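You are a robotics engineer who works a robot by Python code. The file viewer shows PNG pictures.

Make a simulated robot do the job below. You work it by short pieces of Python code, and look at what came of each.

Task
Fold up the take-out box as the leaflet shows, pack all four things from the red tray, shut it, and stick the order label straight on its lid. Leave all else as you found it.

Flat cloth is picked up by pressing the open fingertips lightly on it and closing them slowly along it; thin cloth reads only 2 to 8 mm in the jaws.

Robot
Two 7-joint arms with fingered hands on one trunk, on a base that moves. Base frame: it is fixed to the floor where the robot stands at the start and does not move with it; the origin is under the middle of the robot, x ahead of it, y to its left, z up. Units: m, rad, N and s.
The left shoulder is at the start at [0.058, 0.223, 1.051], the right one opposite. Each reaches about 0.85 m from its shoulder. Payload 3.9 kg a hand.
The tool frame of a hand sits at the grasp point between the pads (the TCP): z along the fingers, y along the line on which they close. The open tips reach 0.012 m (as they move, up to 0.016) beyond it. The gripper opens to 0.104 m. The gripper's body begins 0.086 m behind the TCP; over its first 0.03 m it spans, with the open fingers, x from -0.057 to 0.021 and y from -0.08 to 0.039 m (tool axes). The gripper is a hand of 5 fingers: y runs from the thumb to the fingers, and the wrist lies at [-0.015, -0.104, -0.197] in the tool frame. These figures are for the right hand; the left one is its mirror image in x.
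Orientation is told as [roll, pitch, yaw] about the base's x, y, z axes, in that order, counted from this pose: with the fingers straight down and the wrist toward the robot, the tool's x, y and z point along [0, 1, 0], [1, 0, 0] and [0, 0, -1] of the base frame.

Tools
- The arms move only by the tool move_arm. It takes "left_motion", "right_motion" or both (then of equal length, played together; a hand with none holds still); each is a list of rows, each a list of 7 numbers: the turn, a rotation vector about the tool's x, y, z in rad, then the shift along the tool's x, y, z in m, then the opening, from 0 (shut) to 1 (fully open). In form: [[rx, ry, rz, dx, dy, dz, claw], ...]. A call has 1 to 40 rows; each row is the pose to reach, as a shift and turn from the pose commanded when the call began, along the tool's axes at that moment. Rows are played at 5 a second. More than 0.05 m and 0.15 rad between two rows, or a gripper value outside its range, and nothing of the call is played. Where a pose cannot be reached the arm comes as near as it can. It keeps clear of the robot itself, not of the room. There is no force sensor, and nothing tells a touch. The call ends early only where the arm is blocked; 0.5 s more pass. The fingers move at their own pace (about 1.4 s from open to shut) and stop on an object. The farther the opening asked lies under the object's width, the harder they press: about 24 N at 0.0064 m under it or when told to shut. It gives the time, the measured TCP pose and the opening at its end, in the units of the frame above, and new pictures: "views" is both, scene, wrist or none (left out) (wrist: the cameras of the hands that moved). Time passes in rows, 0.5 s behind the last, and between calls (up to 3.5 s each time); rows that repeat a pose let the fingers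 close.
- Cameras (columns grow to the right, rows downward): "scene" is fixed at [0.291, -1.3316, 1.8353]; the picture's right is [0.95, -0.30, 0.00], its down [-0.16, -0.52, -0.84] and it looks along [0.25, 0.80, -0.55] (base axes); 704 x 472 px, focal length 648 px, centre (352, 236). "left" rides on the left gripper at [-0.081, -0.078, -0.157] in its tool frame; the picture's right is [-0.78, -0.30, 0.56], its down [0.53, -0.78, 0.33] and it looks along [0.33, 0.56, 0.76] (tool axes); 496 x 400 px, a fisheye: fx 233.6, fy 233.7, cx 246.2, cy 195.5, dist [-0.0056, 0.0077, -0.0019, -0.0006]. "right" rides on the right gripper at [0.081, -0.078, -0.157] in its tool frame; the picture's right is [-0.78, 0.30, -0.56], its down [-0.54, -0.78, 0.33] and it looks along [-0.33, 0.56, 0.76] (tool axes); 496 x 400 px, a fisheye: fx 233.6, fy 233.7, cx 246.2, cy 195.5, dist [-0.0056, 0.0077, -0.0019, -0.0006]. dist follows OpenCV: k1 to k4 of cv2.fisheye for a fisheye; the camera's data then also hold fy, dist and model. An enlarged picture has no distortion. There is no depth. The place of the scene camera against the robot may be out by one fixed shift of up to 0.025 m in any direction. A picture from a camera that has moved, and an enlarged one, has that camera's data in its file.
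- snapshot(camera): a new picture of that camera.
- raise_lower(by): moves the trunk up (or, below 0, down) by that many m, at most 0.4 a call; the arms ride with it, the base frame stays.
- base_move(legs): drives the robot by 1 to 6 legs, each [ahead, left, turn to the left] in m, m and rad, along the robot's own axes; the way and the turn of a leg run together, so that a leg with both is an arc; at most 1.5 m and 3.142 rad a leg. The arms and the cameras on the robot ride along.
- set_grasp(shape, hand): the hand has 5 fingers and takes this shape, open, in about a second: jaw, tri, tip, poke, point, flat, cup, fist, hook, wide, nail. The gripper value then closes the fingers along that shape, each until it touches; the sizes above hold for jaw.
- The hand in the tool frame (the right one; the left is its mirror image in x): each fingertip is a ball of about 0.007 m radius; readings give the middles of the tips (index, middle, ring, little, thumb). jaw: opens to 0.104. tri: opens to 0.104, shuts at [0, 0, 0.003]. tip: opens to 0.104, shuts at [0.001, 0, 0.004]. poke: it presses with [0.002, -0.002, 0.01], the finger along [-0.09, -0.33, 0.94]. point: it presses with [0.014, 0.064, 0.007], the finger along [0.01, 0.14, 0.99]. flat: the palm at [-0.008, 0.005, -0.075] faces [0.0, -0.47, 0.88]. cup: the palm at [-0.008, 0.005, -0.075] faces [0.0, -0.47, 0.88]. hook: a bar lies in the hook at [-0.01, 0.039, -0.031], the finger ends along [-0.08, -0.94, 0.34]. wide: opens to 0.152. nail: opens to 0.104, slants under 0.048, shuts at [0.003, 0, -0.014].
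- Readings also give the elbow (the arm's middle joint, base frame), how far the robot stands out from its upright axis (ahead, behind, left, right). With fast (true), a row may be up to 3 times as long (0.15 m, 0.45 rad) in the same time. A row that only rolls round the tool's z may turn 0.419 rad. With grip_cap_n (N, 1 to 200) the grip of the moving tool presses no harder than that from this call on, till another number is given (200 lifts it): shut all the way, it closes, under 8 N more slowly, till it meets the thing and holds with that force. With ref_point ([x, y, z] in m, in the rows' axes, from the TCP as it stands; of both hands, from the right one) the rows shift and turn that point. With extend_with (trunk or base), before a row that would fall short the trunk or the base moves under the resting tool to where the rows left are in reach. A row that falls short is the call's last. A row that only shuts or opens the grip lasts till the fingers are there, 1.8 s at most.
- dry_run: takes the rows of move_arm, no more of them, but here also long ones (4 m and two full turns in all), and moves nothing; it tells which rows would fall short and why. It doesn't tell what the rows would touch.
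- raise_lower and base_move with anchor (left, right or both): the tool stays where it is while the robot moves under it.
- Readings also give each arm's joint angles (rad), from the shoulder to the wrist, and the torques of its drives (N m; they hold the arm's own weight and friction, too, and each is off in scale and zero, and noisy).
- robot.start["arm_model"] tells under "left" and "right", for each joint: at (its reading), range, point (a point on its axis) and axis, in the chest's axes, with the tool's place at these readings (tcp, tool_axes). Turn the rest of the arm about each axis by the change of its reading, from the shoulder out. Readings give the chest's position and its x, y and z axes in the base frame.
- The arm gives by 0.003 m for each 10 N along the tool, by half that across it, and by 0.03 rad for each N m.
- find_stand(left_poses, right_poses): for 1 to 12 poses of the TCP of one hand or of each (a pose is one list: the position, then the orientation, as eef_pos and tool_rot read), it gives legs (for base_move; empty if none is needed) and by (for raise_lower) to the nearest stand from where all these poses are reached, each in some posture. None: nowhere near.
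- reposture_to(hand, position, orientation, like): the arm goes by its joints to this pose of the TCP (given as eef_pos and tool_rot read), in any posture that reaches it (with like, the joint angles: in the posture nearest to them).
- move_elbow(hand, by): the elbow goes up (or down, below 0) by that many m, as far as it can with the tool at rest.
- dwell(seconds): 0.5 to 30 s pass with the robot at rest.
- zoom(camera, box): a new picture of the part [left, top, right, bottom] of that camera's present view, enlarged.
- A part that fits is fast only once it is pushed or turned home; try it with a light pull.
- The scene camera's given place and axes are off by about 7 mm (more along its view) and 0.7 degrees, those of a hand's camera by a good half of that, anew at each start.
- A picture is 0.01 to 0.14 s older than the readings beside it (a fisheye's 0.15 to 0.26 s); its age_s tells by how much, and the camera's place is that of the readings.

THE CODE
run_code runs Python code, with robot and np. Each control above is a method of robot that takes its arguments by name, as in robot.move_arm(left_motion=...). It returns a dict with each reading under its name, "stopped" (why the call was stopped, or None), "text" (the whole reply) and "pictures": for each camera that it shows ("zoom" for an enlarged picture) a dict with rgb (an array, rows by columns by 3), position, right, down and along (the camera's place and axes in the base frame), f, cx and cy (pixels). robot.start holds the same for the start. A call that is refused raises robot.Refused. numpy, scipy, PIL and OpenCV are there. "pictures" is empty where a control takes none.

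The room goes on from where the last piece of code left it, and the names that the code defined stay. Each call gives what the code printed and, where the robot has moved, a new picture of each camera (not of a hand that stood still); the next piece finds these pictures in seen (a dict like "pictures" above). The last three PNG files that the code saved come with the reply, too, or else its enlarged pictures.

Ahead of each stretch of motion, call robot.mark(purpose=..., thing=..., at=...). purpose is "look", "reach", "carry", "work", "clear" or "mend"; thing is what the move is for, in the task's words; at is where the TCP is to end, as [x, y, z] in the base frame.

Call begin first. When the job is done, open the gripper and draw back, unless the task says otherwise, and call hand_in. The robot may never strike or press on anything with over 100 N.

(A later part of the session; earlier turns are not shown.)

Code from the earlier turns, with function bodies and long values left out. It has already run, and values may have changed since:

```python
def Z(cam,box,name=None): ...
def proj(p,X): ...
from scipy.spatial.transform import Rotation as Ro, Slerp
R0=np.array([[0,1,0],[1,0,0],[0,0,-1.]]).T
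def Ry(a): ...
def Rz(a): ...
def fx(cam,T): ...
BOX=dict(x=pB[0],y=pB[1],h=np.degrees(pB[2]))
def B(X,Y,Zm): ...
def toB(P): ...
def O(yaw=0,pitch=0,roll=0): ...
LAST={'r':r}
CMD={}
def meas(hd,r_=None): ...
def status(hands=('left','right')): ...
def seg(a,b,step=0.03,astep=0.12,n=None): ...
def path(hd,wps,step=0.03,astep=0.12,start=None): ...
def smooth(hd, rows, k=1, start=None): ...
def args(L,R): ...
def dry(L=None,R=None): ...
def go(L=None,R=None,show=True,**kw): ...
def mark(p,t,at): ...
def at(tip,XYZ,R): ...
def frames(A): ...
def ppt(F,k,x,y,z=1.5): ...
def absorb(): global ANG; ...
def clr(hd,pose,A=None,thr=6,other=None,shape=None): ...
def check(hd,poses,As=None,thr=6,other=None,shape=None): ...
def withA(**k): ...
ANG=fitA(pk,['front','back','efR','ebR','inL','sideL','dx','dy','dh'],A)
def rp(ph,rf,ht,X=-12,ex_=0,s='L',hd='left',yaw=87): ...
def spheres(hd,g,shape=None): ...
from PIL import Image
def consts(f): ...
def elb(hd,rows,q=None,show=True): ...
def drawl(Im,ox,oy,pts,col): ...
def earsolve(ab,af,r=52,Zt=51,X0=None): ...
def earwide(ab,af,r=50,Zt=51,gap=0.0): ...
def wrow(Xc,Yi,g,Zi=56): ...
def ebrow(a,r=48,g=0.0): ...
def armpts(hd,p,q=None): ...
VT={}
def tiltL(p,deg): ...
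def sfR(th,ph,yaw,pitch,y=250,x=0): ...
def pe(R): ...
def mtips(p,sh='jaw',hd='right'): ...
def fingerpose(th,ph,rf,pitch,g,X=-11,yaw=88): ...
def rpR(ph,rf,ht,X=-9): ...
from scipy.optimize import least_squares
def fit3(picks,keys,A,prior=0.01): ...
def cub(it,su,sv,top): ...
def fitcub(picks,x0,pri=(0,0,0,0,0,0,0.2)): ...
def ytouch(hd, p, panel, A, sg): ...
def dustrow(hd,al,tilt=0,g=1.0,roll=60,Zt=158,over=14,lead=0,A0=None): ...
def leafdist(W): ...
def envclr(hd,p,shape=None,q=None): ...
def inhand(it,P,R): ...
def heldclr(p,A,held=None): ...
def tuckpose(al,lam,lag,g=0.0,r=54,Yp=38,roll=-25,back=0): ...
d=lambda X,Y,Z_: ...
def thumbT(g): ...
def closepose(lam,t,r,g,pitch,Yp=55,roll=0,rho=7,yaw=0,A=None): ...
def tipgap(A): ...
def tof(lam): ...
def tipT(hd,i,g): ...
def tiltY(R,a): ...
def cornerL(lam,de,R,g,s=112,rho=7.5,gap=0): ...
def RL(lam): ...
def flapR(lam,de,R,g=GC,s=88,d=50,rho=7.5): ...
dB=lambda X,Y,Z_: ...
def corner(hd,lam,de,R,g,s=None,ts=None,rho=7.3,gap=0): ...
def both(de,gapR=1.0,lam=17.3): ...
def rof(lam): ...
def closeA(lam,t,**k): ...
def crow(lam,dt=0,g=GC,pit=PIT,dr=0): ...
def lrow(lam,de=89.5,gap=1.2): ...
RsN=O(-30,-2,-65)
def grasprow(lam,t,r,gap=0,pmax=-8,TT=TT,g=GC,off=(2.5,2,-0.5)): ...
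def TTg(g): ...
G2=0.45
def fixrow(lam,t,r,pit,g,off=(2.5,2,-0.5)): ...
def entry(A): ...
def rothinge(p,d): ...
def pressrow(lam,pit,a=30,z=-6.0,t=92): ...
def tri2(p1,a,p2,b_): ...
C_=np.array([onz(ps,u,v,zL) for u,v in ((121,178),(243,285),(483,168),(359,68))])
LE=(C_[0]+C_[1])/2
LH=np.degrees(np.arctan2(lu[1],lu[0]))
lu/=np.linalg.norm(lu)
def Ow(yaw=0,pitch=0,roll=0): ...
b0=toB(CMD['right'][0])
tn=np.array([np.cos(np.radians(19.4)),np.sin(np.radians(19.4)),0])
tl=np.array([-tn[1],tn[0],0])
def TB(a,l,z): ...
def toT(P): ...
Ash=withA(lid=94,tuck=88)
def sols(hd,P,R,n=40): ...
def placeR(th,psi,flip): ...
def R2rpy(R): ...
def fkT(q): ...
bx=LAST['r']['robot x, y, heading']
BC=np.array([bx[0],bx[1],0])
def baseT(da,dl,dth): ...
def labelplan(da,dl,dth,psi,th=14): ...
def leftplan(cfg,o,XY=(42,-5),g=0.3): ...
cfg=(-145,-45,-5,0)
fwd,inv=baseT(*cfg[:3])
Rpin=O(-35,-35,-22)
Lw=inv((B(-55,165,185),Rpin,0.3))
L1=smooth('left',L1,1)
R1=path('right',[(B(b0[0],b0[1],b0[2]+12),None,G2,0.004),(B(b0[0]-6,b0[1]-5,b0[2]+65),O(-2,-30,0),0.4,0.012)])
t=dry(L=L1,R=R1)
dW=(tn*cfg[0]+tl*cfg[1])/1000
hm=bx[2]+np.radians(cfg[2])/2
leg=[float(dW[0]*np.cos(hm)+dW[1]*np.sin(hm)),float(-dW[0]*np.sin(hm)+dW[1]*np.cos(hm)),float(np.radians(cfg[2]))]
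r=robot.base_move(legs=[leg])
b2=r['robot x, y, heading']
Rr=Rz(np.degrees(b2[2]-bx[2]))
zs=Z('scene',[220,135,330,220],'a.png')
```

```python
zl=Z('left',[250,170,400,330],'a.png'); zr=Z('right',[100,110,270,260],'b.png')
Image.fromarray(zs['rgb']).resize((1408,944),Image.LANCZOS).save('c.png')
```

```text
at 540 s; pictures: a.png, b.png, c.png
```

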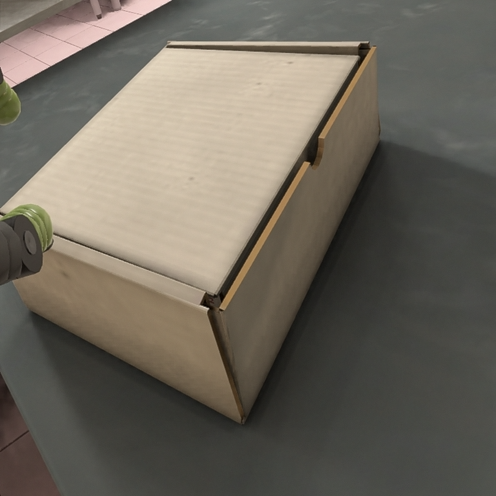

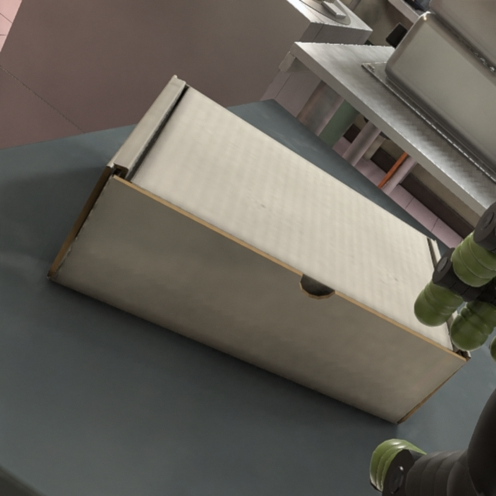

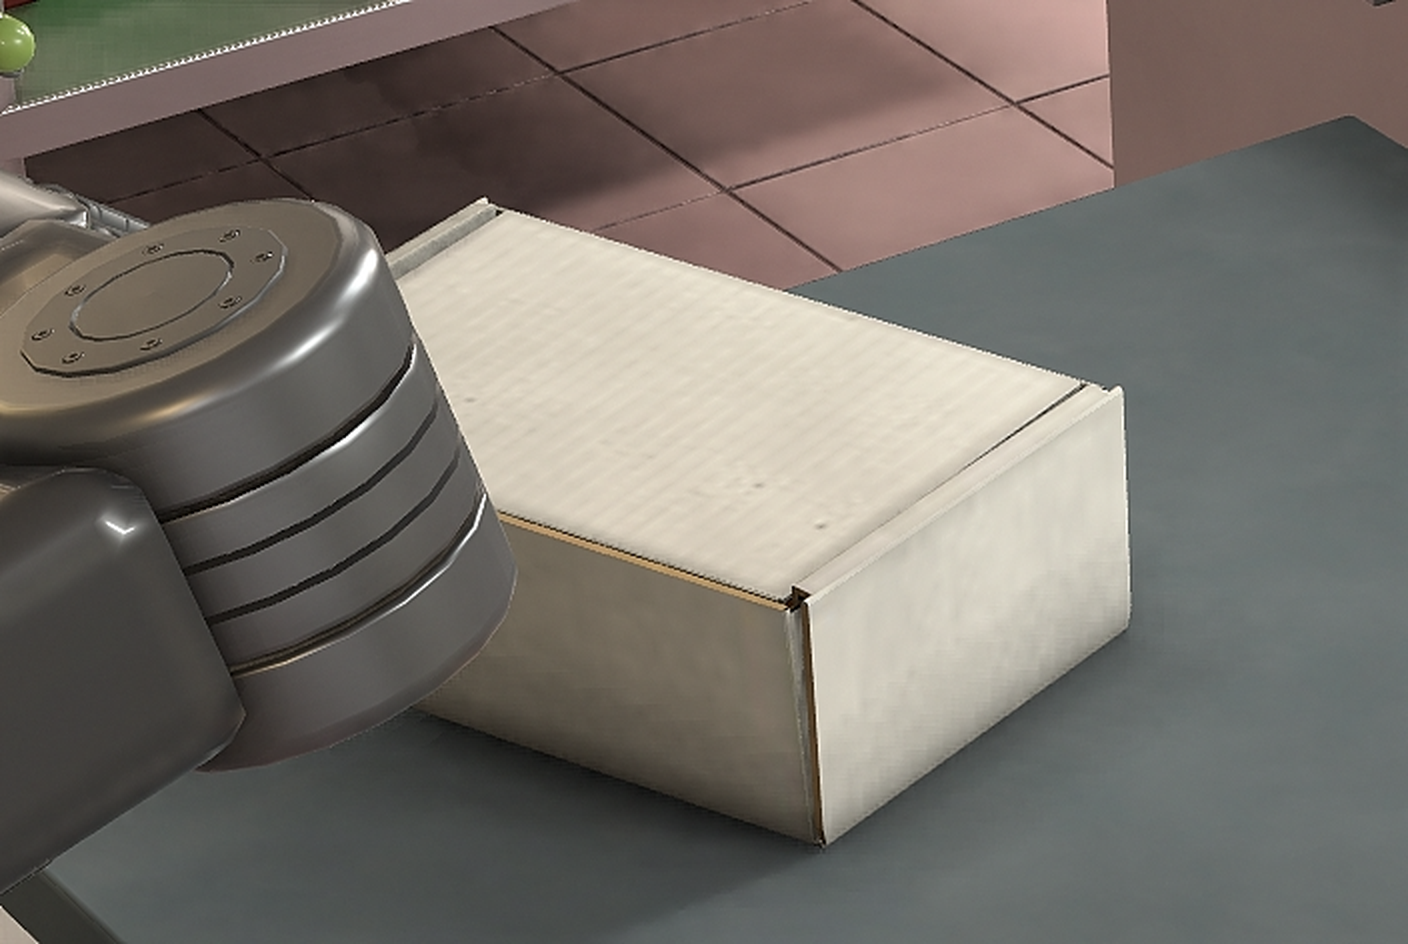

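```python
pk=[('left',zl,241,424,'sideL',-75.4,117,0),('left',zl,207,309,'sideL',-75.4,196.5,0),('left',zl,226,310,'front',-152.3,115,0),('left',zl,376,48,'front',-152.3,-115,0),('left',zl,167,42,'sideR',75.4,-196.5,0),('left',zl,29,308,'sideL',75.4,117,0),('left',zl,214,294,'lid',298,106.5,0),('left',zl,359,56,'lid',298,-106.5,0),
('right',zr,47,277,'sideL',-75.4,117,0),('right',zr,107,166,'sideL',-75.4,196.5,0),('right',zr,174,75,'sideL',75.4,196.5,0),('right',zr,112,178,'front',-152.3,115,0),('right',zr,467,363,'front',-152.3,-115,0),('right',zr,398,424,'sideR',-75.4,-117,0),('right',zr,129,181,'lid',298,106.5,0),
('scene',zs,413,424,'sideR',-75.4,-117,0),('scene',zs,565,313,'sideR',75.4,-117,0),('scene',zs,561,194,'sideR',75.4,-196.5,0),('scene',zs,404,301,'sideR',-75.4,-196.5,0),('scene',zs,242.5,99,'sideL',75.4,196.5,0),('scene',zs,392,305,'front',-152.3,-115,0)]
A2=fit3(pk,['dx','dy','dh','front','lid'],withA(lid=94,tuck=88),0.01)
FC={}
for cam in ('scene','right','left'): FC[cam]=fit3([p for p in pk if p[0]==cam],['dx','dy','dh','dz','lid'],A2,0.03)
```

```text
{'dx': -4.4, 'dy': 1.2, 'dh': 2.1, 'front': 86.3, 'lid': 96.0} res [2.6 1.2 1.4 0.4 0.2 2.  5.2 9.3 1.4 2.2 2.3 0.7 1.1 0.9 3.7 1.2 0.5 1.
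 1.  0.5 0.3]
{'dx': -6.4, 'dy': -1.0, 'dh': 2.3, 'dz': 1.1, 'lid': 96.0} res [0.4 0.3 0.5 0.2 0.2 0.8]
{'dx': -5.5, 'dy': 2.4, 'dh': 2.3, 'dz': 0.7, 'lid': 96.5} res [1.4 0.7 1.  0.8 1.4 0.7 1.9]
{'dx': -4.1, 'dy': -0.1, 'dh': 2.1, 'dz': -0.6, 'lid': 95.9} res [2.5 1.1 0.5 0.6 0.7 1.3 5.1 9. ]
at 540 s; pictures: none, as the robot has not moved
```

```python
ANG.update(dx=-5,dy=1,dh=2.2,front=86.3,lid=95.3,tuck=88); absorb(); print(BOX)
print(toT(CMD['right'][0]))
PSI=-5; Rg=Ow(LH+PSI,-90,0); Pg=LE+lu*0.011-Rg[:,2]*0.0035; Ppre=Pg-lu*0.05
R2=path('right',[(TB(25,-110,150),Ow(LH+6,-58,0),0.4),(TB(-10,-360,115),Ow(LH-2,-83,0),0.36),(Ppre+tl*0.035+[0,0,0.006],Ow(LH+PSI,-89.5,0),0.36),(Ppre,Rg,0.36,0.018)],step=0.04,astep=0.11)
R2=smooth('right',R2,2); print(len(R2)); q=None
for p in R2[::2]+R2[-1:]:
    q,el,wr,e,m=armpts('right',p,q); print(toT(p[0]),'el',toT(B(*el)),'wr',toT(B(*wr)),q.round(2),e,m,clr('right',p,ANG,25))
th=14
def placepose(th,dZ=0,psi=PSI):
    Rp=Rz(BOX['h'])@Ry(th)@Rz(psi)@Ry(-90)@R0; return (B(57-102.5*np.cos(np.radians(th)),-21,80+dZ+102.5*np.sin(np.radians(th)))-Rp[:,2]*0.0035,Rp,0)
rest=path('right',[(Pg,Rg,0.36),(Pg-lu*0.03+[0,0,0.06],Rg,0),(TB(0,-330,170),Ow(LH+PSI+6,-86,0),0),(TB(70,-50,170),Ow(LH+PSI+15,-80,0),0),placepose(14,30),placepose(14)],step=0.1,astep=0.3,start=R2[-1])
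dry(R=R2+rest)
```

```text
{'x': np.float64(0.5966655796810836), 'y': np.float64(0.5478256670744351), 'h': np.float64(40.72239652163498)}
[  6.  58. 149.]
19
[ 10.  25. 149.] el [-113. -309.  333.] wr [-184.  -26.  249.] [ 1.97  0.1  -1.81  1.96  0.47 -1.61  1.88] 0.0 0.4 {}
[ 18. -43. 150.] el [-113. -354.  329.] wr [-194.  -88.  209.] [ 1.97  0.23 -1.97  2.15  0.2  -1.73  2.  ] 0.0 0.28 {}
[  22. -111.  148.] el [-120. -397.  322.] wr [-198. -148.  167.] [ 1.96  0.36 -2.16  2.26 -0.09 -1.85  2.09] 0.0 0.16 {}
[  15. -181.  140.] el [-132. -439.  312.] wr [-206. -210.  128.] [ 1.96  0.49 -2.37  2.34 -0.36 -1.96  2.16] 0.0 0.05 {}
[   5. -253.  130.] el [-158. -495.  288.] wr [-214. -273.   91.] [ 1.9   0.67 -2.53  2.35 -0.69 -2.01  2.17] 0.0 0.0 {}
[  -5. -324.  120.] el [-212. -561.  257.] wr [-218. -336.   54.] [ 1.79  0.94 -2.57  2.29 -1.02 -1.94  2.17] 0.0 0.0 {}
[ -17. -399.  108.] el [-277. -607.  243.] wr [-224. -404.   24.] [ 1.72  1.18 -2.57  2.18 -1.24 -1.85  2.3 ] 0.0 0.0 {}
[ -30. -475.   95.] el [-335. -631.  241.] wr [-233. -476.    1.] [ 1.69  1.37 -2.57  2.04 -1.36 -1.78  2.5 ] 0.0 0.0 {}
[ -41. -544.   83.] el [-363. -638.  241.] wr [-240. -542.  -18.] [ 1.65  1.45 -2.57  1.87 -1.41 -1.78  2.71] 0.0 0.0 {}
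[ -43. -587.   76.] el [-368. -639.  241.] wr [-241. -584.  -29.] [ 1.63  1.47 -2.57  1.74 -1.4  -1.8   2.85] 0.0 0.0 {}
[ -43. -587.   76.] el [-368. -639.  241.] wr [-241. -584.  -29.] [ 1.62  1.47 -2.56  1.74 -1.4  -1.8   2.85] 0.0 0.0 {}
every row is in reach
right fingertips at the last pose, as now bent (base frame): [[0.58, 0.512, 0.923], [0.59, 0.498, 0.923], [0.596, 0.483, 0.925], [0.597, 0.464, 0.93], [0.572, 0.497, 0.868]]
at 540 s; pictures: scene
```

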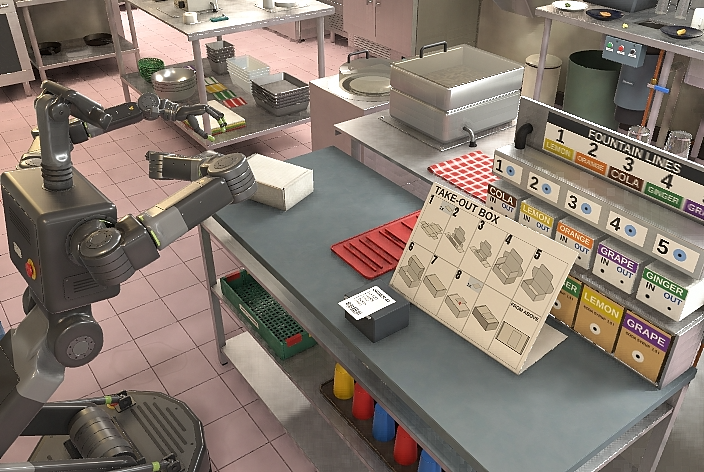

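```python
mark('reach','order label',R2[-1][0]); go(R=R2)
print(toT(LAST['r']['right_elbow']),toT(meas('right')[0]))
VT['r_lab2']=Z('right',[130,120,370,340],'a.png'); VT['s_lab2']=Z('scene',[290,260,420,360],'b.png')
```

```text
t 544.9 stopped None
right tcp [-497.  -581.4   74.7] err [ 0.1 -2.6 -1.1] rot err [0.1 0.1 0.3] w 0.0377 q [ 1.2   1.5  -2.09  1.73 -1.45 -1.74  2.85]
   index [-490.9 -577.8  100.7] middle [-498.3 -593.1  100.2] thumb [-494.8 -582.7   48.5] tq [4.48, 7.68, 4.85, 0.31, -0.3, -0.8, -0.03]
[-384. -644.  234.] [ -42. -590.   75.]
at 545 s; pictures: scene, right, a.png, b.png
```

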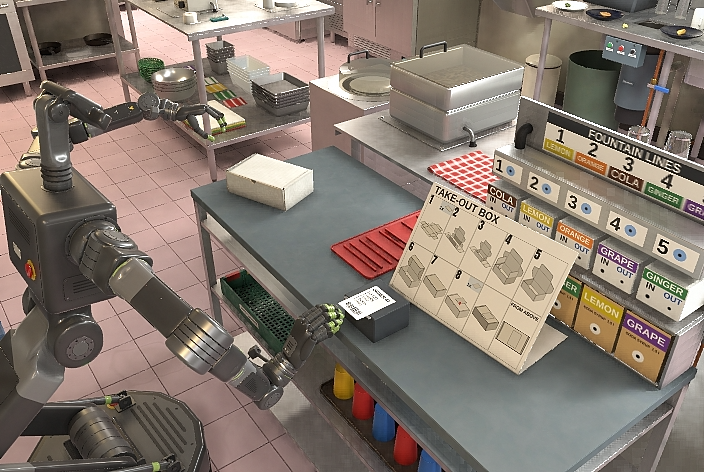

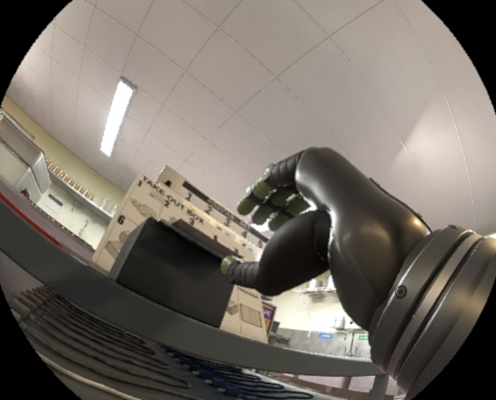

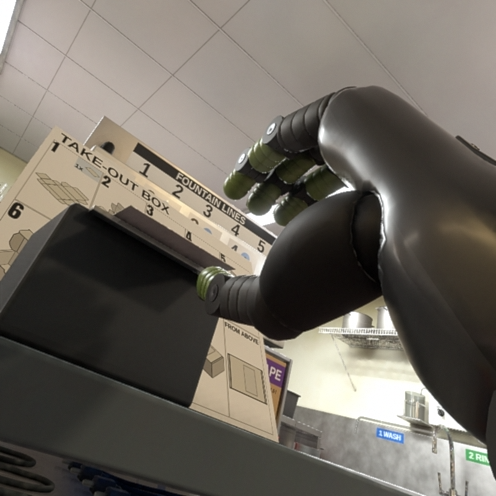

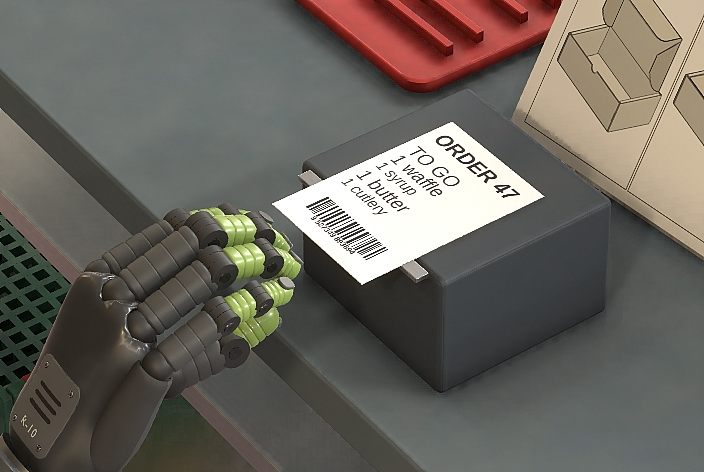

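```python
VT['r_lab3']=Z('right',[150,195,250,280],'a.png')
p=fx('right',VT['r_lab3']); print(proj(p,C_).round(0))
im=VT['r_lab3']['rgb'].astype(float); Image.fromarray(np.clip((im/255)**0.55*255,0,255).astype(np.uint8)).resize((992,992),Image.LANCZOS).save('b.png')
P,R=meas('right'); T=P+np.array(LAST['r']['right_fingertips'])@R.T; print(proj(fx('scene',VT['s_lab2']),T).round(0),proj(p,T).round(0))
```

```text
[[180. 151.]
 [467. 329.]
 [237. 364.]
 [  7. 241.]]
[[251. 229.]
 [269. 250.]
 [279. 268.]
 [274. 295.]
 [257. 319.]] [[466.  96.]
 [531. 142.]
 [599. 171.]
 [702. 193.]
 [406. 363.]]
at 545 s; pictures: a.png, b.png
```

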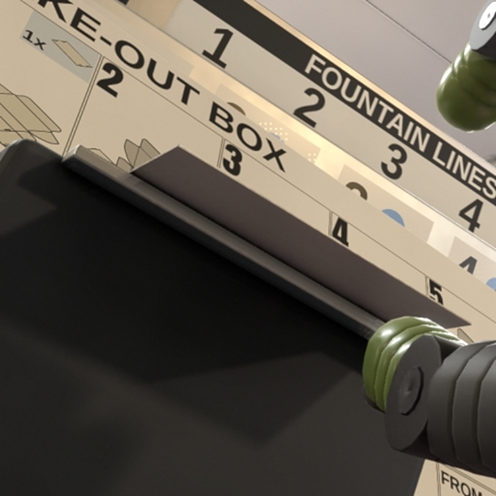

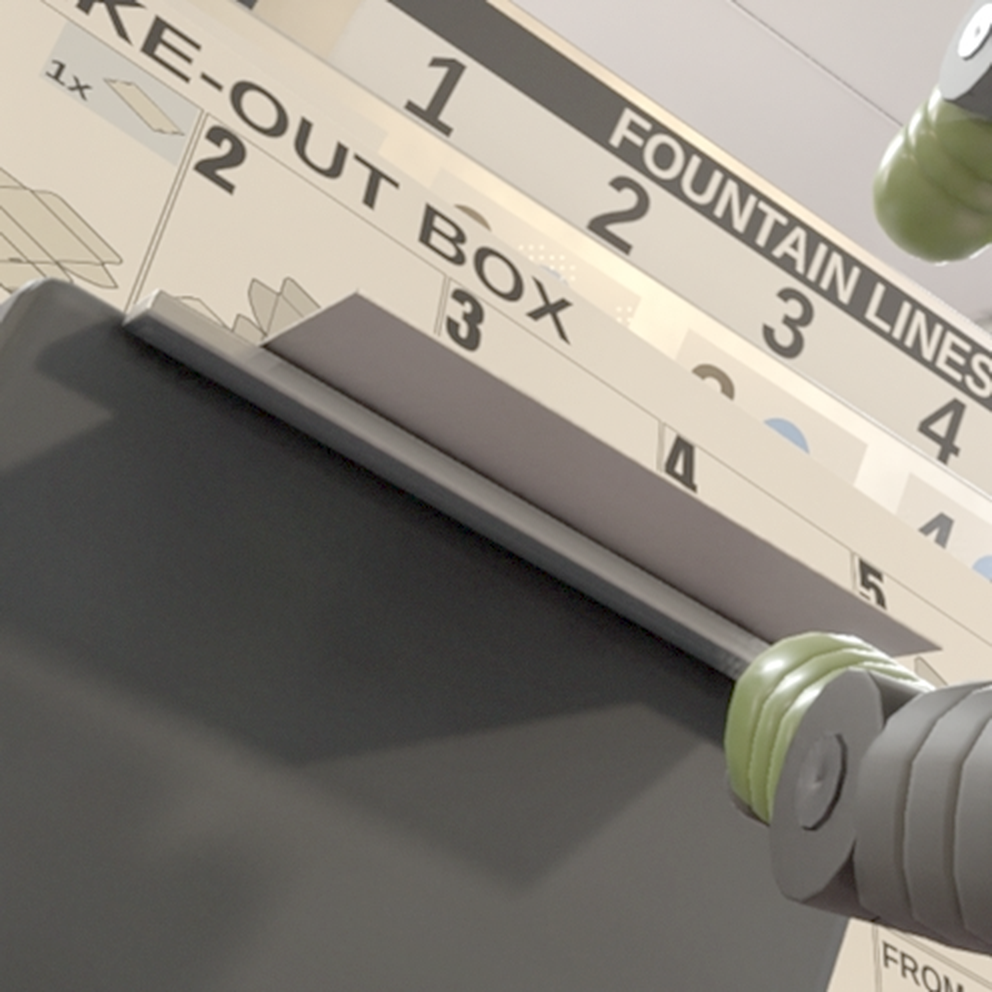

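```python
Pg2=Pg+tl*0.002+[0,0,0.0017]
rows=path('right',[(Pg2-lu*0.012,Rg,0.3,0.014),(Pg2,Rg,0.3,0.006)])
rows+=[rows[-1],(Pg2,Rg,0.0),(Pg2,Rg,0.0),(Pg2,Rg,0.0)]
t=dry(R=rows)
if t.startswith('every'):
    mark('reach','order label',Pg2); go(R=rows,grip_cap_n=12)
    print(LAST['r']['right_fingertips'],toT(meas('right')[0]))
    VT['r_lab4']=Z('right',[170,170,300,300],'a.png'); VT['s_lab4']=Z('scene',[310,270,420,350],'b.png')
```

```text
every row is in reach
right fingertips at the last pose, as now bent (base frame): [[0.651, -0.192, 0.893], [0.655, -0.208, 0.893], [0.655, -0.225, 0.894], [0.647, -0.243, 0.895], [0.651, -0.198, 0.84]]
t 548.5 stopped None
right tcp [-449.5 -598.1   76.5] err [ 0.4 -2.7 -1. ] rot err [-0.   0.   0.4] w 0.0 q [ 1.23  1.42 -2.02  1.62 -1.39 -1.65  2.86]
   index [-443.1 -595.4   79.7] middle [-450.2 -609.5   80.6] thumb [-447.2 -600.1   69.6] tq [4.8, 7.79, 4.45, -0.58, -0.29, -0.33, 0.09]
[[0.0052, 0.0032, 0.0046], [-0.0106, 0.0041, 0.0044], [-0.0267, 0.0037, -0.0001], [-0.0427, 0.0025, -0.0117], [-0.0008, -0.0069, 0.0029]] [   8. -588.   76.]
at 549 s; pictures: scene, right, a.png, b.png
```

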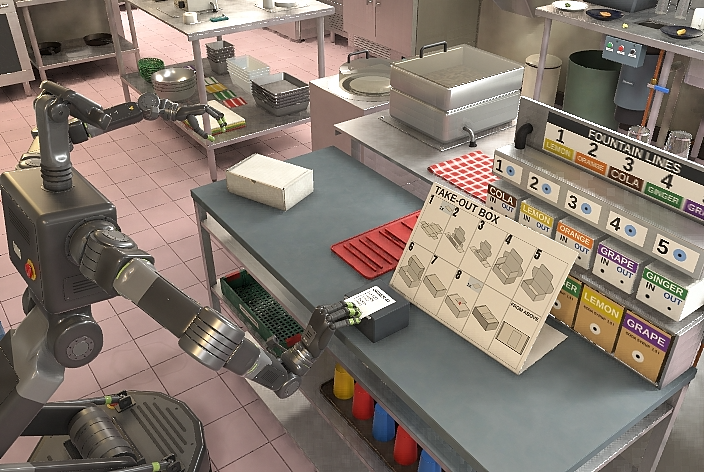

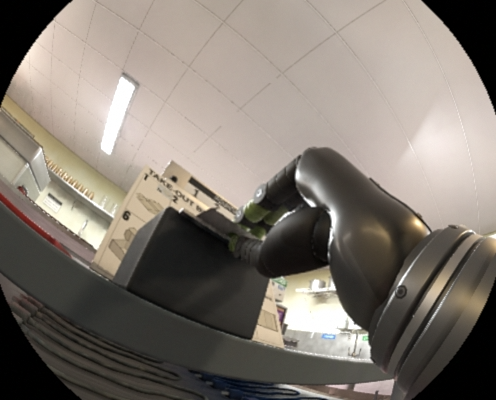

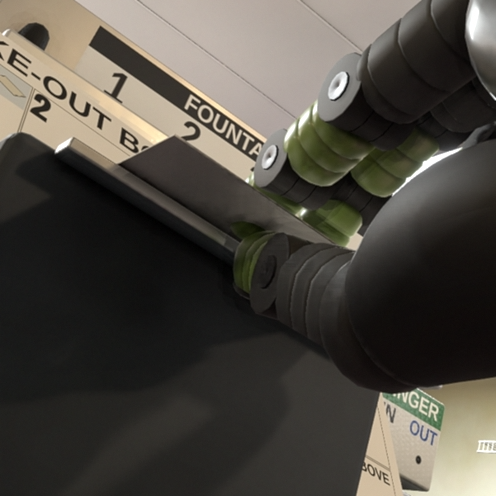

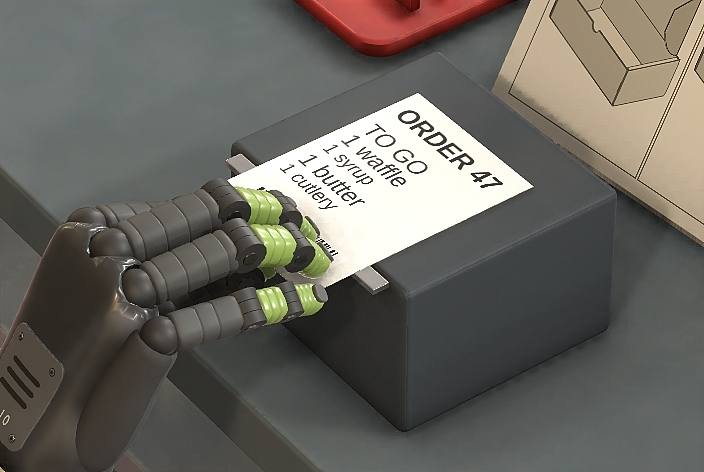

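```python
rows=path('right',[(Pg2-lu*0.005+[0,0,0.008],Rg,0,0.003),(Pg2-lu*0.018+[0,0,0.03],Rg,0,0.006)])
t=dry(R=rows)
if t.startswith('every'):
    mark('carry','order label',rows[-1][0]); go(R=rows)
    print(LAST['r']['right_fingertips'],toT(meas('right')[0]))
    VT['r_lab5']=Z('right',[140,170,300,330],'a.png'); VT['s_lab5']=Z('scene',[310,270,420,350],'b.png')
```

```text
every row is in reach
right fingertips at the last pose, as now bent (base frame): [[0.634, -0.199, 0.9], [0.638, -0.213, 0.901], [0.638, -0.231, 0.901], [0.631, -0.249, 0.899], [0.634, -0.204, 0.89]]
t 550.7 stopped None
right tcp [-464.5 -591.9  106.6] err [ 2.2 -3.2 -0.9] rot err [0.  0.  0.4] w 0.0 q [ 1.25  1.52 -1.99  1.75 -1.43 -1.59  2.83]
   index [-458.1 -589.3  109.8] middle [-464.7 -602.1  109.7] thumb [-462.2 -593.9   99.7] tq [5.39, 7.22, 6.06, -0.1, -0.41, -0.78, 0.01]
[[0.0052, 0.0032, 0.0046], [-0.0092, 0.0032, 0.0043], [-0.027, 0.0035, -0.0001], [-0.0427, 0.0025, -0.0117], [-0.0008, -0.0069, 0.0029]] [  -8. -588.  107.]
at 551 s; pictures: scene, right, a.png, b.png
```

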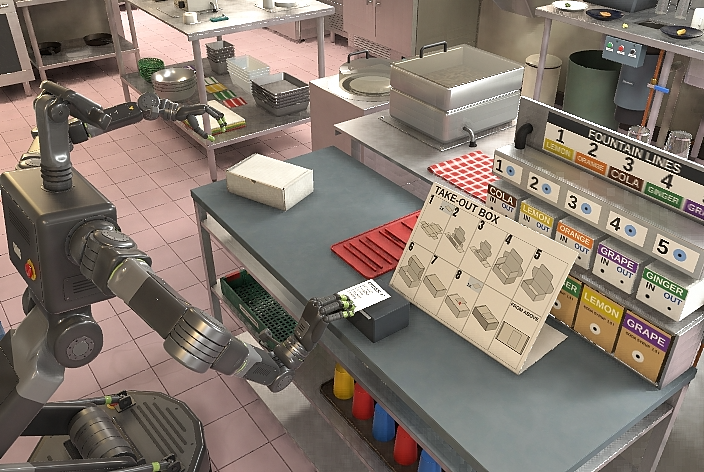

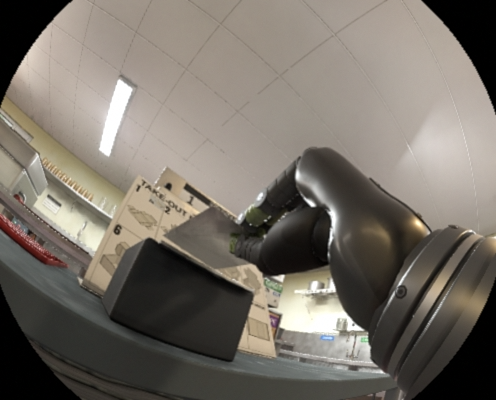

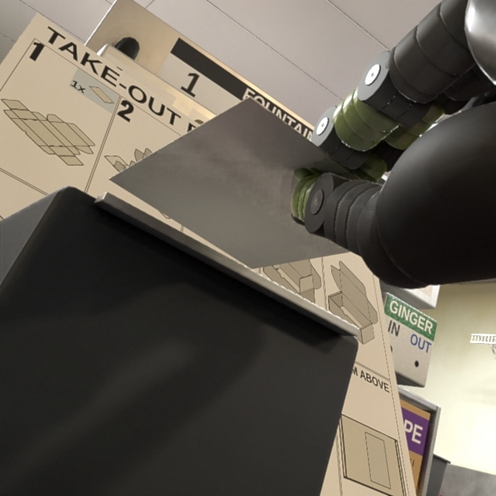

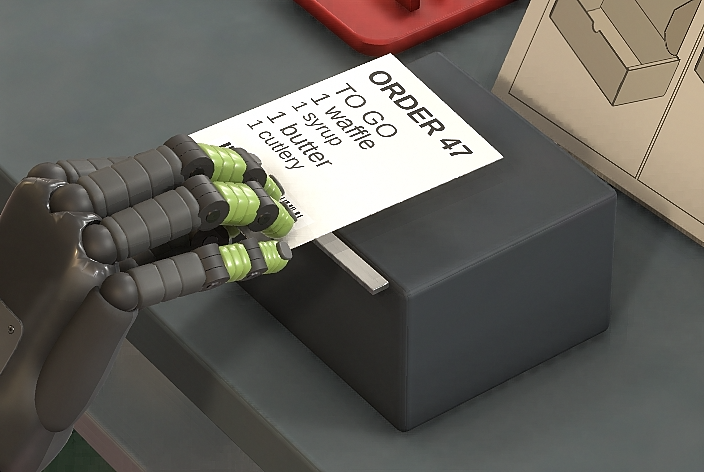

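```python
LL,LW=0.1136,0.0765
def labpts(x,P,R):
    # x: shift (mm) of the near edge's middle and turn (deg) in the tool frame; corners: near-left, near-right, far-right, far-left
    Rl=Ro.from_rotvec(np.radians(x[3:6])).as_matrix(); c=np.array([[LW/2,0,0],[-LW/2,0,0],[-LW/2,0,LL],[LW/2,0,LL]])
    return P+(x[:3]/1000+c@Rl.T)@R.T
def fitlab(pts,lines,P,R,x0,pri=0.02):
    def f(x):
        C=labpts(x,P,R); o=[]
        for cam,z,i,u,v in pts:
            p=fx(cam,z); o+=list((proj(p,C[i])-[u,v])*np.linalg.norm(C[i]-p['position'])/p['f']*1000)
        for cam,z,i,j,u,v in lines:
            p=fx(cam,z); a,b_=proj(p,C[i]),proj(p,C[j]); d=(b_-a)/np.linalg.norm(b_-a); o.append((d[0]*(v-a[1])-d[1]*(u-a[0]))*np.linalg.norm(C[i]-p['position'])/p['f']*1000)
        return np.r_[o,pri*(x-x0)]
    s=least_squares(f,np.array(x0,float),loss='soft_l1'); print(s.x.round(1),'res',s.fun[:-6].round(1)); return s.x
P,R=meas('right'); r5,s5=VT['r_lab5'],VT['s_lab5']
XL=fitlab([('right',r5,0,248,99),('right',r5,3,109,179),('scene',s5,3,390,53),('scene',s5,2,503,158)],[('scene',s5,1,2,291,250),('scene',s5,0,3,190,135),('right',r5,0,1,309,140),('right',r5,1,2,262,266),('right',r5,1,2,340,254),('right',r5,2,3,180,223)],P,R,[0,-1,-7.5,0,5,0])
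print(np.array([toT(c) for c in labpts(XL,P,R)]))
```

```text
[ -0.7  -0.2 -10.4   1.7   3.4   3.5] res [ 0.4  0.   0.3 -0.  -0.3  0.1  0.1 -0.1  0.3  0.3 -1.   0.3 -0.2  0.2]
[[ -17. -549.  109.]
 [ -19. -626.  104.]
 [  94. -628.  101.]
 [  96. -552.  106.]]
at 551 s; pictures: none, as the robot has not moved
```

```python
def lidZ(X): return 81.3-(79-X)*np.tan(np.radians(ANG['back']+ANG['lid']-180))
def toolfor(th,h=0,X=56.5,Y=-21,yaw=0,x=None):
    x=XL if x is None else x
    Rlab=Rz(BOX['h']+yaw)@Ry(th)@Ry(-90)@R0; Rl=Ro.from_rotvec(np.radians(x[3:6])).as_matrix(); R=Rlab@Rl.T
    far=B(X,Y,lidZ(X)+h); return (far-R@(x[:3]/1000+Rl@[0,0,LL]),R,0.0)
for th in (11,13,15,17):
    p=toolfor(th); print(th,toB(p[0]).round(0),clr('right',p,ANG,25),np.array([toB(c) for c in labpts(XL,*p[:2])]).round(0).tolist())
TH=15
ph=toolfor(TH,14)
R2=path('right',[(TB(-15,-560,150),Ow(LH+PSI,-88,0),0),(TB(5,-330,175),Ow(LH+PSI+6,-85,0),0),(TB(85,-40,178),Ow(LH+PSI+17,-79,0),0),(toolfor(TH,45,X=45)[0],ph[1],0)],step=0.04)
R2=smooth('right',R2,2)+path('right',[ph+(0.012,)],start=R2[-1])
Rpin=O(-37,-35,-22)
def pinpose(X,Y,Zc,R=None,g=0.3): R=Rpin if R is None else R; return (at(tipT('left',4,g),(X,Y,Zc),R),R,g)
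L2=[CMD['left']]*(len(R2)-8)+seg(CMD['left'],pinpose(35,45,135),n=8)
print(len(R2)); check('right',R2,[ANG]*len(R2),22,other=L2); q=None
for p in R2[::3]+R2[-1:]:
    q,el,wr,e,m=armpts('right',p,q); print(toT(p[0]),'el',toT(B(*el)),'wr',toT(B(*wr)),q.round(2),e,m,'lab Z',round(min(toB(c)[2] for c in labpts(XL,*p[:2]))))
pp=pinpose(46,-12,91); print(clr('left',pp,ANG,40,toolfor(TH)),armpts('left',pp))
dry(L=L2+[pp],R=R2+[toolfor(TH)])
```

```text
11 [-45. -21. 101.] {'front': 'thumb -0, thumb_tip 21', 'lid': 'thumb 5, thumb_tip 6, index_tip 21', 'tuck': 'thumb 5, thumb_tip 12', 'table': 'wrist -10, cam 20'} [[-55.0, 17.0, 102.0], [-55.0, -59.0, 102.0], [56.0, -59.0, 81.0], [57.0, 17.0, 81.0]]
13 [-44. -21. 104.] {'front': 'thumb 4, thumb_tip 23', 'lid': 'thumb 9, thumb_tip 10, index_tip 24', 'tuck': 'thumb 9, thumb_tip 15', 'table': 'wrist 1'} [[-54.0, 17.0, 106.0], [-54.0, -59.0, 106.0], [56.0, -59.0, 81.0], [56.0, 17.0, 81.0]]
15 [-43. -21. 108.] {'front': 'thumb 9', 'lid': 'thumb_tip 13, thumb 14', 'tuck': 'thumb 14, thumb_tip 19', 'table': 'wrist 11'} [[-53.0, 17.0, 110.0], [-53.0, -59.0, 110.0], [56.0, -59.0, 81.0], [56.0, 17.0, 81.0]]
17 [-42. -21. 111.] {'front': 'thumb 14', 'lid': 'thumb_tip 17, thumb 18', 'tuck': 'thumb 18, thumb_tip 22', 'table': 'wrist 22'} [[-52.0, 17.0, 114.0], [-52.0, -59.0, 114.0], [56.0, -59.0, 81.0], [56.0, 17.0, 81.0]]
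23
[ -13. -571.  128.] el [-402. -648.  249.] wr [-212. -569.   27.] [ 1.28  1.58 -1.97  1.87 -1.43 -1.53  2.75] 0.0 0.25 lab Z 120
[  -8. -483.  158.] el [-393. -647.  247.] wr [-212. -487.   64.] [ 1.32  1.55 -1.92  2.13 -1.36 -1.45  2.47] 0.0 0.38 lab Z 147
[   2. -368.  171.] el [-321. -626.  218.] wr [-203. -383.   82.] [ 1.35  1.31 -1.89  2.28 -1.24 -1.51  2.14] 0.0 0.23 lab Z 157
[  25. -258.  176.] el [-232. -569.  187.] wr [-181. -285.   94.] [ 1.37  0.98 -1.82  2.26 -1.09 -1.56  1.9 ] 0.0 0.25 lab Z 158
[  55. -149.  177.] el [-167. -488.  169.] wr [-152. -192.  104.] [ 1.4   0.65 -1.76  2.1  -0.94 -1.55  1.79] 0.0 0.42 lab Z 155
[ 89. -41. 175.] el [-131. -399.  164.] wr [-117. -100.  110.] [ 1.42  0.36 -1.71  1.83 -0.83 -1.46  1.79] 0.0 0.54 lab Z 150
[146.  60. 159.] el [-121. -309.  167.] wr [-55. -21. 101.] [ 1.44  0.09 -1.7   1.38 -0.81 -1.23  1.92] 0.0 0.49 lab Z 132
[174.  96. 132.] el [-128. -264.  160.] wr [-24.   8.  77.] [ 1.42 -0.05 -1.73  1.1  -0.86 -1.12  2.05] 0.0 0.35 lab Z 105
[177.  98. 122.] el [-132. -258.  155.] wr [-21.   9.  66.] [ 1.41 -0.07 -1.74  1.05 -0.88 -1.11  2.08] 0.0 0.33 lab Z 95
{'back': 'middle_tip 24, thumb_tip 25, ring_tip 26', 'lid': 'thumb_tip 2, thumb 14, middle_tip 24'} (array([ 1.48363208,  0.49149653, -1.17374381,  0.7051085 , -0.8821576 ,
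        0.55342393,  2.36036904]), array([-314.,  282.,  197.]), array([-36., 161., 192.]), 0.1, 0.64)
every row is in reach
left fingertips at the last pose, as now bent (base frame): [[0.675, 0.564, 0.912], [0.678, 0.58, 0.906], [0.679, 0.596, 0.905], [0.676, 0.614, 0.91], [0.638, 0.567, 0.884]]
right fingertips at the last pose, as now bent (base frame): [[0.578, 0.509, 0.9], [0.587, 0.497, 0.901], [0.595, 0.482, 0.903], [0.595, 0.462, 0.906], [0.579, 0.502, 0.891]]
at 551 s; pictures: scene
```

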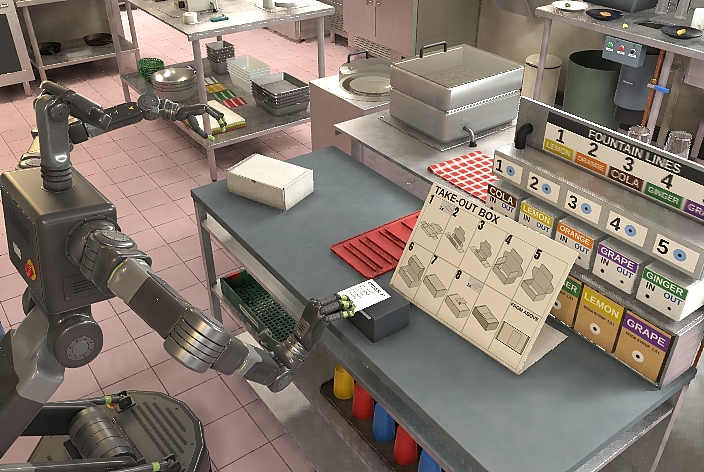

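```python
TH=16; ph=toolfor(TH,13)
R2=path('right',[(TB(-15,-560,150),Ow(LH+PSI,-88,0),0),(TB(5,-330,175),Ow(LH+PSI+6,-85,0),0),(TB(85,-40,178),Ow(LH+PSI+17,-79,0),0),(toolfor(TH,45,X=47)[0],ph[1],0)],step=0.04)
R2=smooth('right',R2,2)+path('right',[ph+(0.012,)],start=R2[-1])
L2=[CMD['left']]*(len(R2)-8)+seg(CMD['left'],pinpose(40,35,128),n=8)
check('right',R2,[ANG]*len(R2),20,other=L2)
t=dry(L=L2,R=R2)
if t.startswith('every'):
    mark('carry','order label',R2[-1][0]); go(L=L2,R=R2)
    print(toT(LAST['r']['right_elbow']))
    zs=Z('scene',[220,130,330,220],'a.png'); zl=Z('left',[230,170,440,380],'b.png'); zr=Z('right',[110,170,300,360],'c.png')
```

```text
every row is in reach
left fingertips at the last pose, as now bent (base frame): [[0.64, 0.595, 0.949], [0.643, 0.611, 0.943], [0.644, 0.628, 0.942], [0.64, 0.646, 0.947], [0.603, 0.599, 0.921]]
right fingertips at the last pose, as now bent (base frame): [[0.578, 0.509, 0.915], [0.588, 0.497, 0.916], [0.595, 0.482, 0.918], [0.596, 0.462, 0.921], [0.579, 0.503, 0.906]]
t 556.8 stopped None
left tcp [ 52.3  24.4 146.6] err [-2.6 -0.7  3. ] rot err [ 0.4 -0.1  0.1] w 0.0314 q [ 1.54  0.66 -1.22  0.91 -0.94  0.56  2.52]
   index [ 64.2   6.9 159. ] middle [ 76.1  16.6 153.8] thumb [ 38.1  33.1 130.8] tq [13.81, 0.9, 4.21, 1.92, 0.9, -0.84, 0.03]
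right tcp [-44.2 -22.9 122. ] err [-1.7 -2.  -0.5] rot err [ 0.1 -0.2  0.2] w 0.0 q [ 1.42 -0.03 -1.72  1.12 -0.86 -1.11  2.04]
   index [-38.8 -17.8 123.6] middle [-40.1 -33.  123.5] thumb [-43.4 -23.8 113.5] tq [17.33, -1.22, 6.51, 1.0, -0.98, -0.5, -0.02]
[-128. -269.  153.]
at 557 s; pictures: scene, right, left, a.png, b.png, c.png
```

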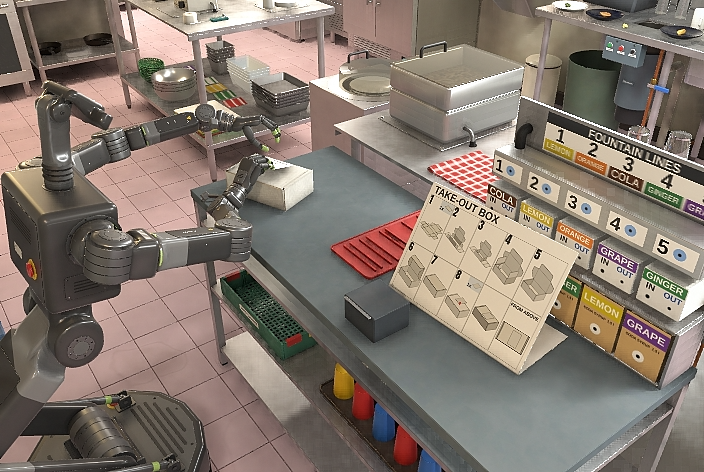

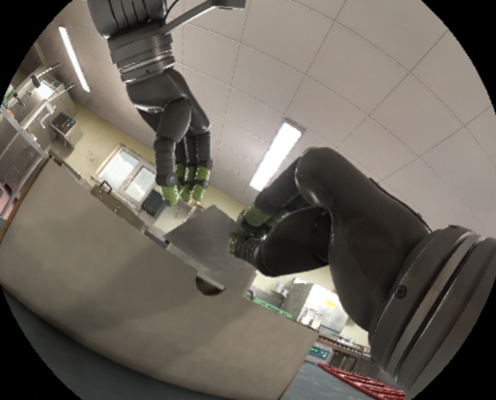

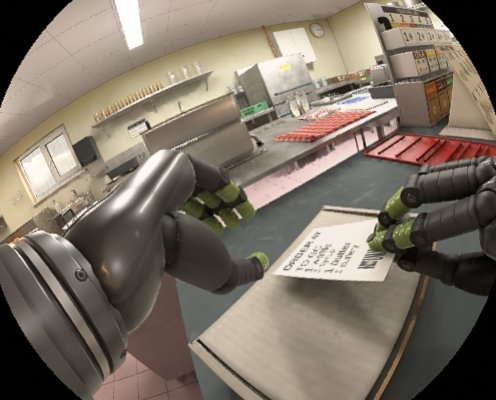

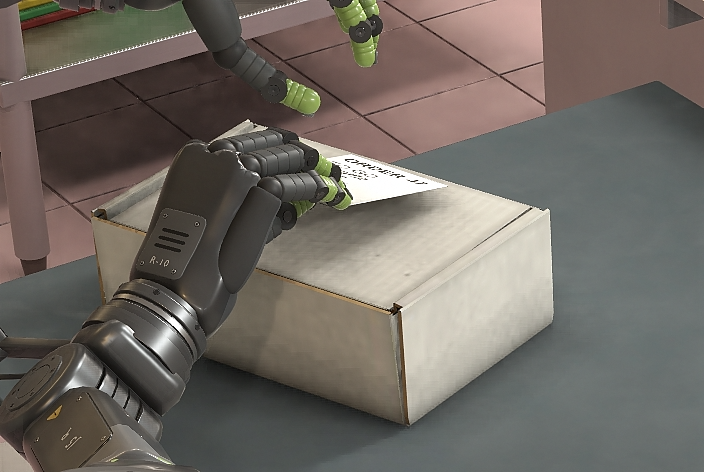

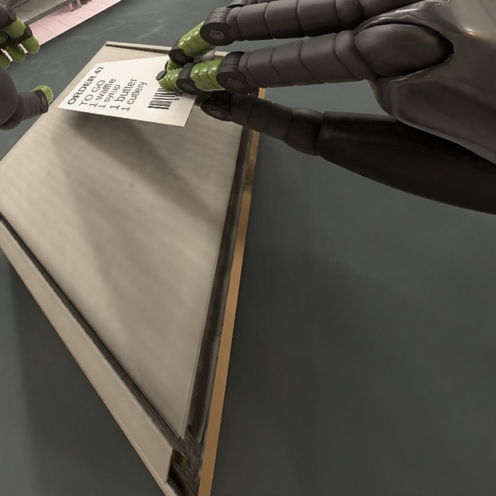

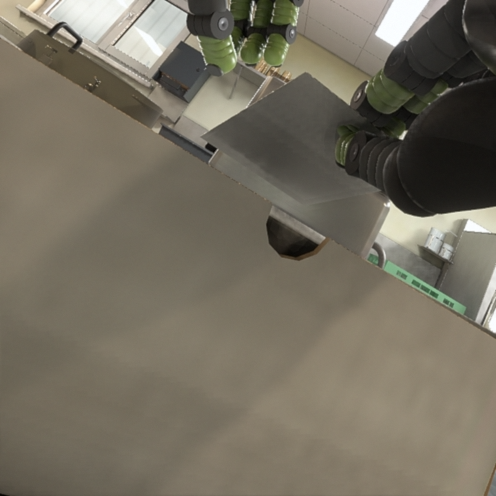

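```python
zl2=Z('left',[265,185,405,315],'a.png'); zs2=Z('scene',[258,145,322,190],'b.png'); zr2=Z('right',[155,195,265,305],'c.png')
P,R=meas('right'); C=labpts(XL,P,R)
for cam,z in (('left',zl2),('scene',zs2),('right',zr2)): print(cam,proj(fx(cam,z),C).round(0).tolist())
F=frames(ANG)
for cam,z in (('left',zl2),('scene',zs2)): print(cam,[proj(fx(cam,z),B(*ppt(F,*k))).round(0).tolist() for k in (('sideR',75.4,-196.5,0),('sideR',-75.4,-196.5,0),('lid',152.7,-106.5,0),('front',-152.3,-115,0))])
```

```text
left [[370.0, 319.0], [451.0, 107.0], [127.0, 140.0], [19.0, 264.0]]
scene [[-33.0, 193.0], [169.0, 255.0], [394.0, 205.0], [198.0, 147.0]]
right [[273.0, 49.0], [555.0, 263.0], [280.0, 309.0], [61.0, 171.0]]
left [[156.0, 88.0], [581.0, 127.0], [138.0, 99.0], [605.0, 141.0]]
scene [[586.0, 260.0], [289.0, 463.0], [561.0, 246.0], [269.0, 473.0]]
at 557 s; pictures: a.png, b.png, c.png
```

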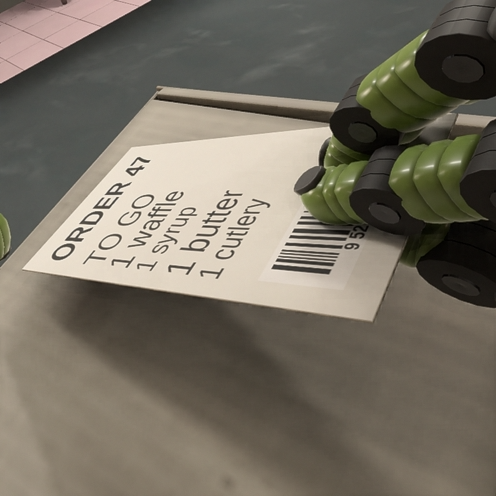

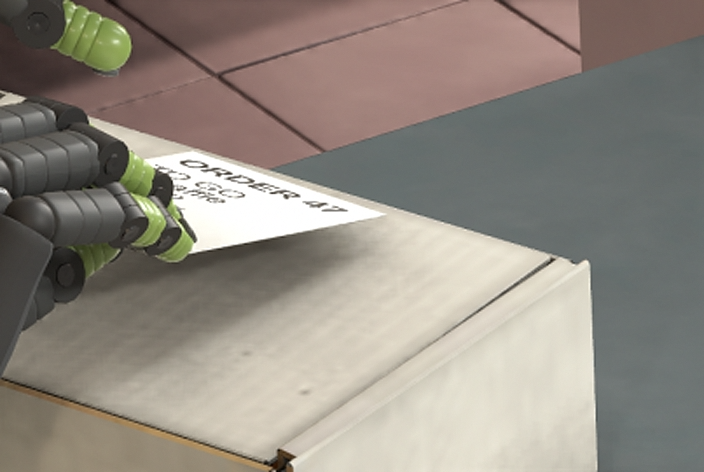

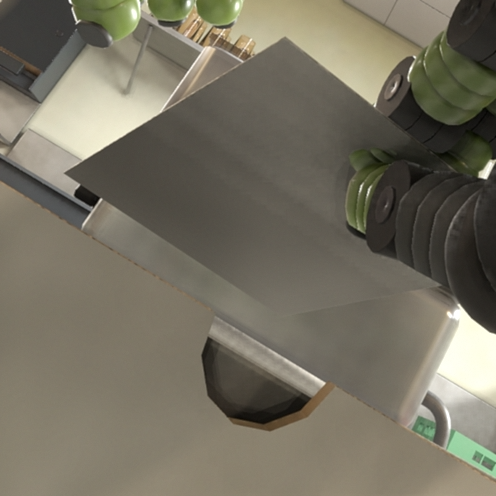

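```python
pts=[('left',zl2,0,374,322),('left',zl2,2,132,146),('left',zl2,3,21,269),('scene',zs2,2,386,214),('scene',zs2,3,192,151),('right',zr2,0,286,36),('right',zr2,3,65,173),('right',zr2,2,285,316)]
lines=[('left',zl2,1,2,328,126),('scene',zs2,1,2,194,253),('right',zr2,0,1,376,108),('right',zr2,1,2,435,288),('left',zl2,0,1,403,245)]
XL2=fitlab(pts,lines,P,R,XL)
print(np.array([toB(c) for c in labpts(XL2,P,R)]).round(1))
for cam in ('left','right'):
    x=fitlab([p for p in pts if p[0]==cam],[l for l in lines if l[0]==cam],P,R,XL2,0.1); print(cam,np.array([toB(c) for c in labpts(x,P,R)]).round(1).tolist())
pk=[('left',zl2,157,86,'sideR',75.4,-196.5,0),('scene',zs2,589,261,'sideR',75.4,-196.5,0),('scene',zs2,553,258,'lid',152.7,-106.5,0),('scene',zs2,270,466,'lid',298,-106.5,0),('scene',zs2,293,464,'sideR',-75.4,-196.5,0)]
a=fit3(pk,['dx','dy','back','lid'],ANG,0.05); F=frames(a); print([ppt(F,'lid',x,0,0).round(1) for x in (152.7,298)])
```

```text
[  0.3   0.4 -12.6   2.9   3.    5. ] res [ 0.4 -0.9  0.9 -0.3  0.7 -0.7  0.4  0.2  0.2 -0.5 -1.7  0.  -1.3 -0.6
 -2.1  0.3 -0.4  0.6 -1.  -0.5 -0.6]
[[-55.9  16.3 126.3]
 [-56.7 -60.1 124.4]
 [ 52.  -60.4  91.3]
 [ 52.8  16.1  93.3]]
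[  0.7   0.  -11.9   2.7   3.2   4.7] res [-0.2 -0.1 -0.1  0.   0.1 -0.  -0.1 -0.3]
left [[-55.5, 16.7, 125.6], [-56.0, -59.8, 124.0], [52.8, -59.8, 91.2], [53.2, 16.7, 92.8]]
[ -0.6   0.4 -14.9   2.9   3.1   4.4] res [-0.   0.2  0.  -0.1  0.   0.2  0.  -0.2]
right [[-58.4, 15.5, 126.5], [-58.9, -61.0, 125.4], [49.8, -61.2, 92.3], [50.3, 15.3, 93.3]]
{'dx': -0.0, 'dy': -1.5, 'back': 91.1, 'lid': 91.2} res [0.2 0.4 1.1 0.6 0.2]
[array([72.7, -1.5, 81.4]), array([-72.5,  -1.5,  75.5])]
at 557 s; pictures: none, as the robot has not moved
```

```python
XL=XL2; ANG.update(back=90.5,lid=91.5,tuck=88)
def lidZ(X): return 81.3-(73.6-X)*np.tan(np.radians(2.0))
pd=toolfor(TH,-0.3,X=57,Y=-21); pd=(pd[0]+dB(1.7,2,0.3),pd[1],0.0)
print(toB(pd[0]),toB(CMD['right'][0]),clr('right',pd,ANG,20))
R3=seg(CMD['right'],(pd[0]+dB(0,0,4),pd[1],0.0),n=2)+seg((pd[0]+dB(0,0,4),pd[1],0.0),pd,n=2)
pin=pinpose(48.5,-16,86.8)
L3=path('left',[(pinpose(46,-5,112)[0],None,None,0.012),(pinpose(48.5,-16,97)[0],None,None,0.01),(pin[0],None,None,0.004)])
R3+=[pd]*(len(L3)-len(R3))
t=dry(L=L3,R=R3)
if t.startswith('every'):
    mark('carry','order label',pd[0]); go(L=L3,R=R3)
    zl2=Z('left',[235,185,405,335],'a.png'); zs2=Z('scene',[250,140,322,190],'b.png'); zr2=Z('right',[155,195,265,305],'c.png')
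```

```text
[-38.38288375 -19.99146901 108.82318424] [-42.52187086 -20.91945429 122.43484359] {'front': 'thumb 9', 'lid': 'thumb_tip 14, thumb 14', 'tuck': 'thumb 15', 'table': 'wrist 10'}
every row is in reach
left fingertips at the last pose, as now bent (base frame): [[0.68, 0.562, 0.907], [0.683, 0.578, 0.902], [0.684, 0.595, 0.901], [0.68, 0.613, 0.906], [0.643, 0.566, 0.88]]
right fingertips at the last pose, as now bent (base frame): [[0.581, 0.513, 0.901], [0.59, 0.501, 0.902], [0.598, 0.485, 0.904], [0.599, 0.466, 0.908], [0.582, 0.506, 0.891]]
t 559.8 stopped None
left tcp [ 63.  -27.3 106.3] err [-0.4 -1.4  3.9] rot err [ 0.2 -0.1  0.1] w 0.0307 q [ 1.49  0.5  -1.18  0.75 -0.92  0.53  2.41]
   index [ 74.9 -44.7 118.7] middle [ 86.8 -35.  113.5] thumb [ 49.7 -17.9  91.3] tq [13.11, 0.73, 2.23, 2.06, 0.34, -0.39, -0.02]
right tcp [-39.8 -23.8 108.4] err [-1.5 -3.8 -0.5] rot err [0.1 0.1 0.4] w 0.0 q [ 1.33 -0.05 -1.63  1.04 -1.02 -1.04  2.06]
   index [-34.5 -18.5 109.9] middle [-35.8 -34.6 111.2] thumb [-38.8 -24.8 100. ] tq [17.02, -2.34, 6.17, 2.06, -1.11, -0.67, 0.07]
at 560 s; pictures: scene, right, left, a.png, b.png, c.png
```

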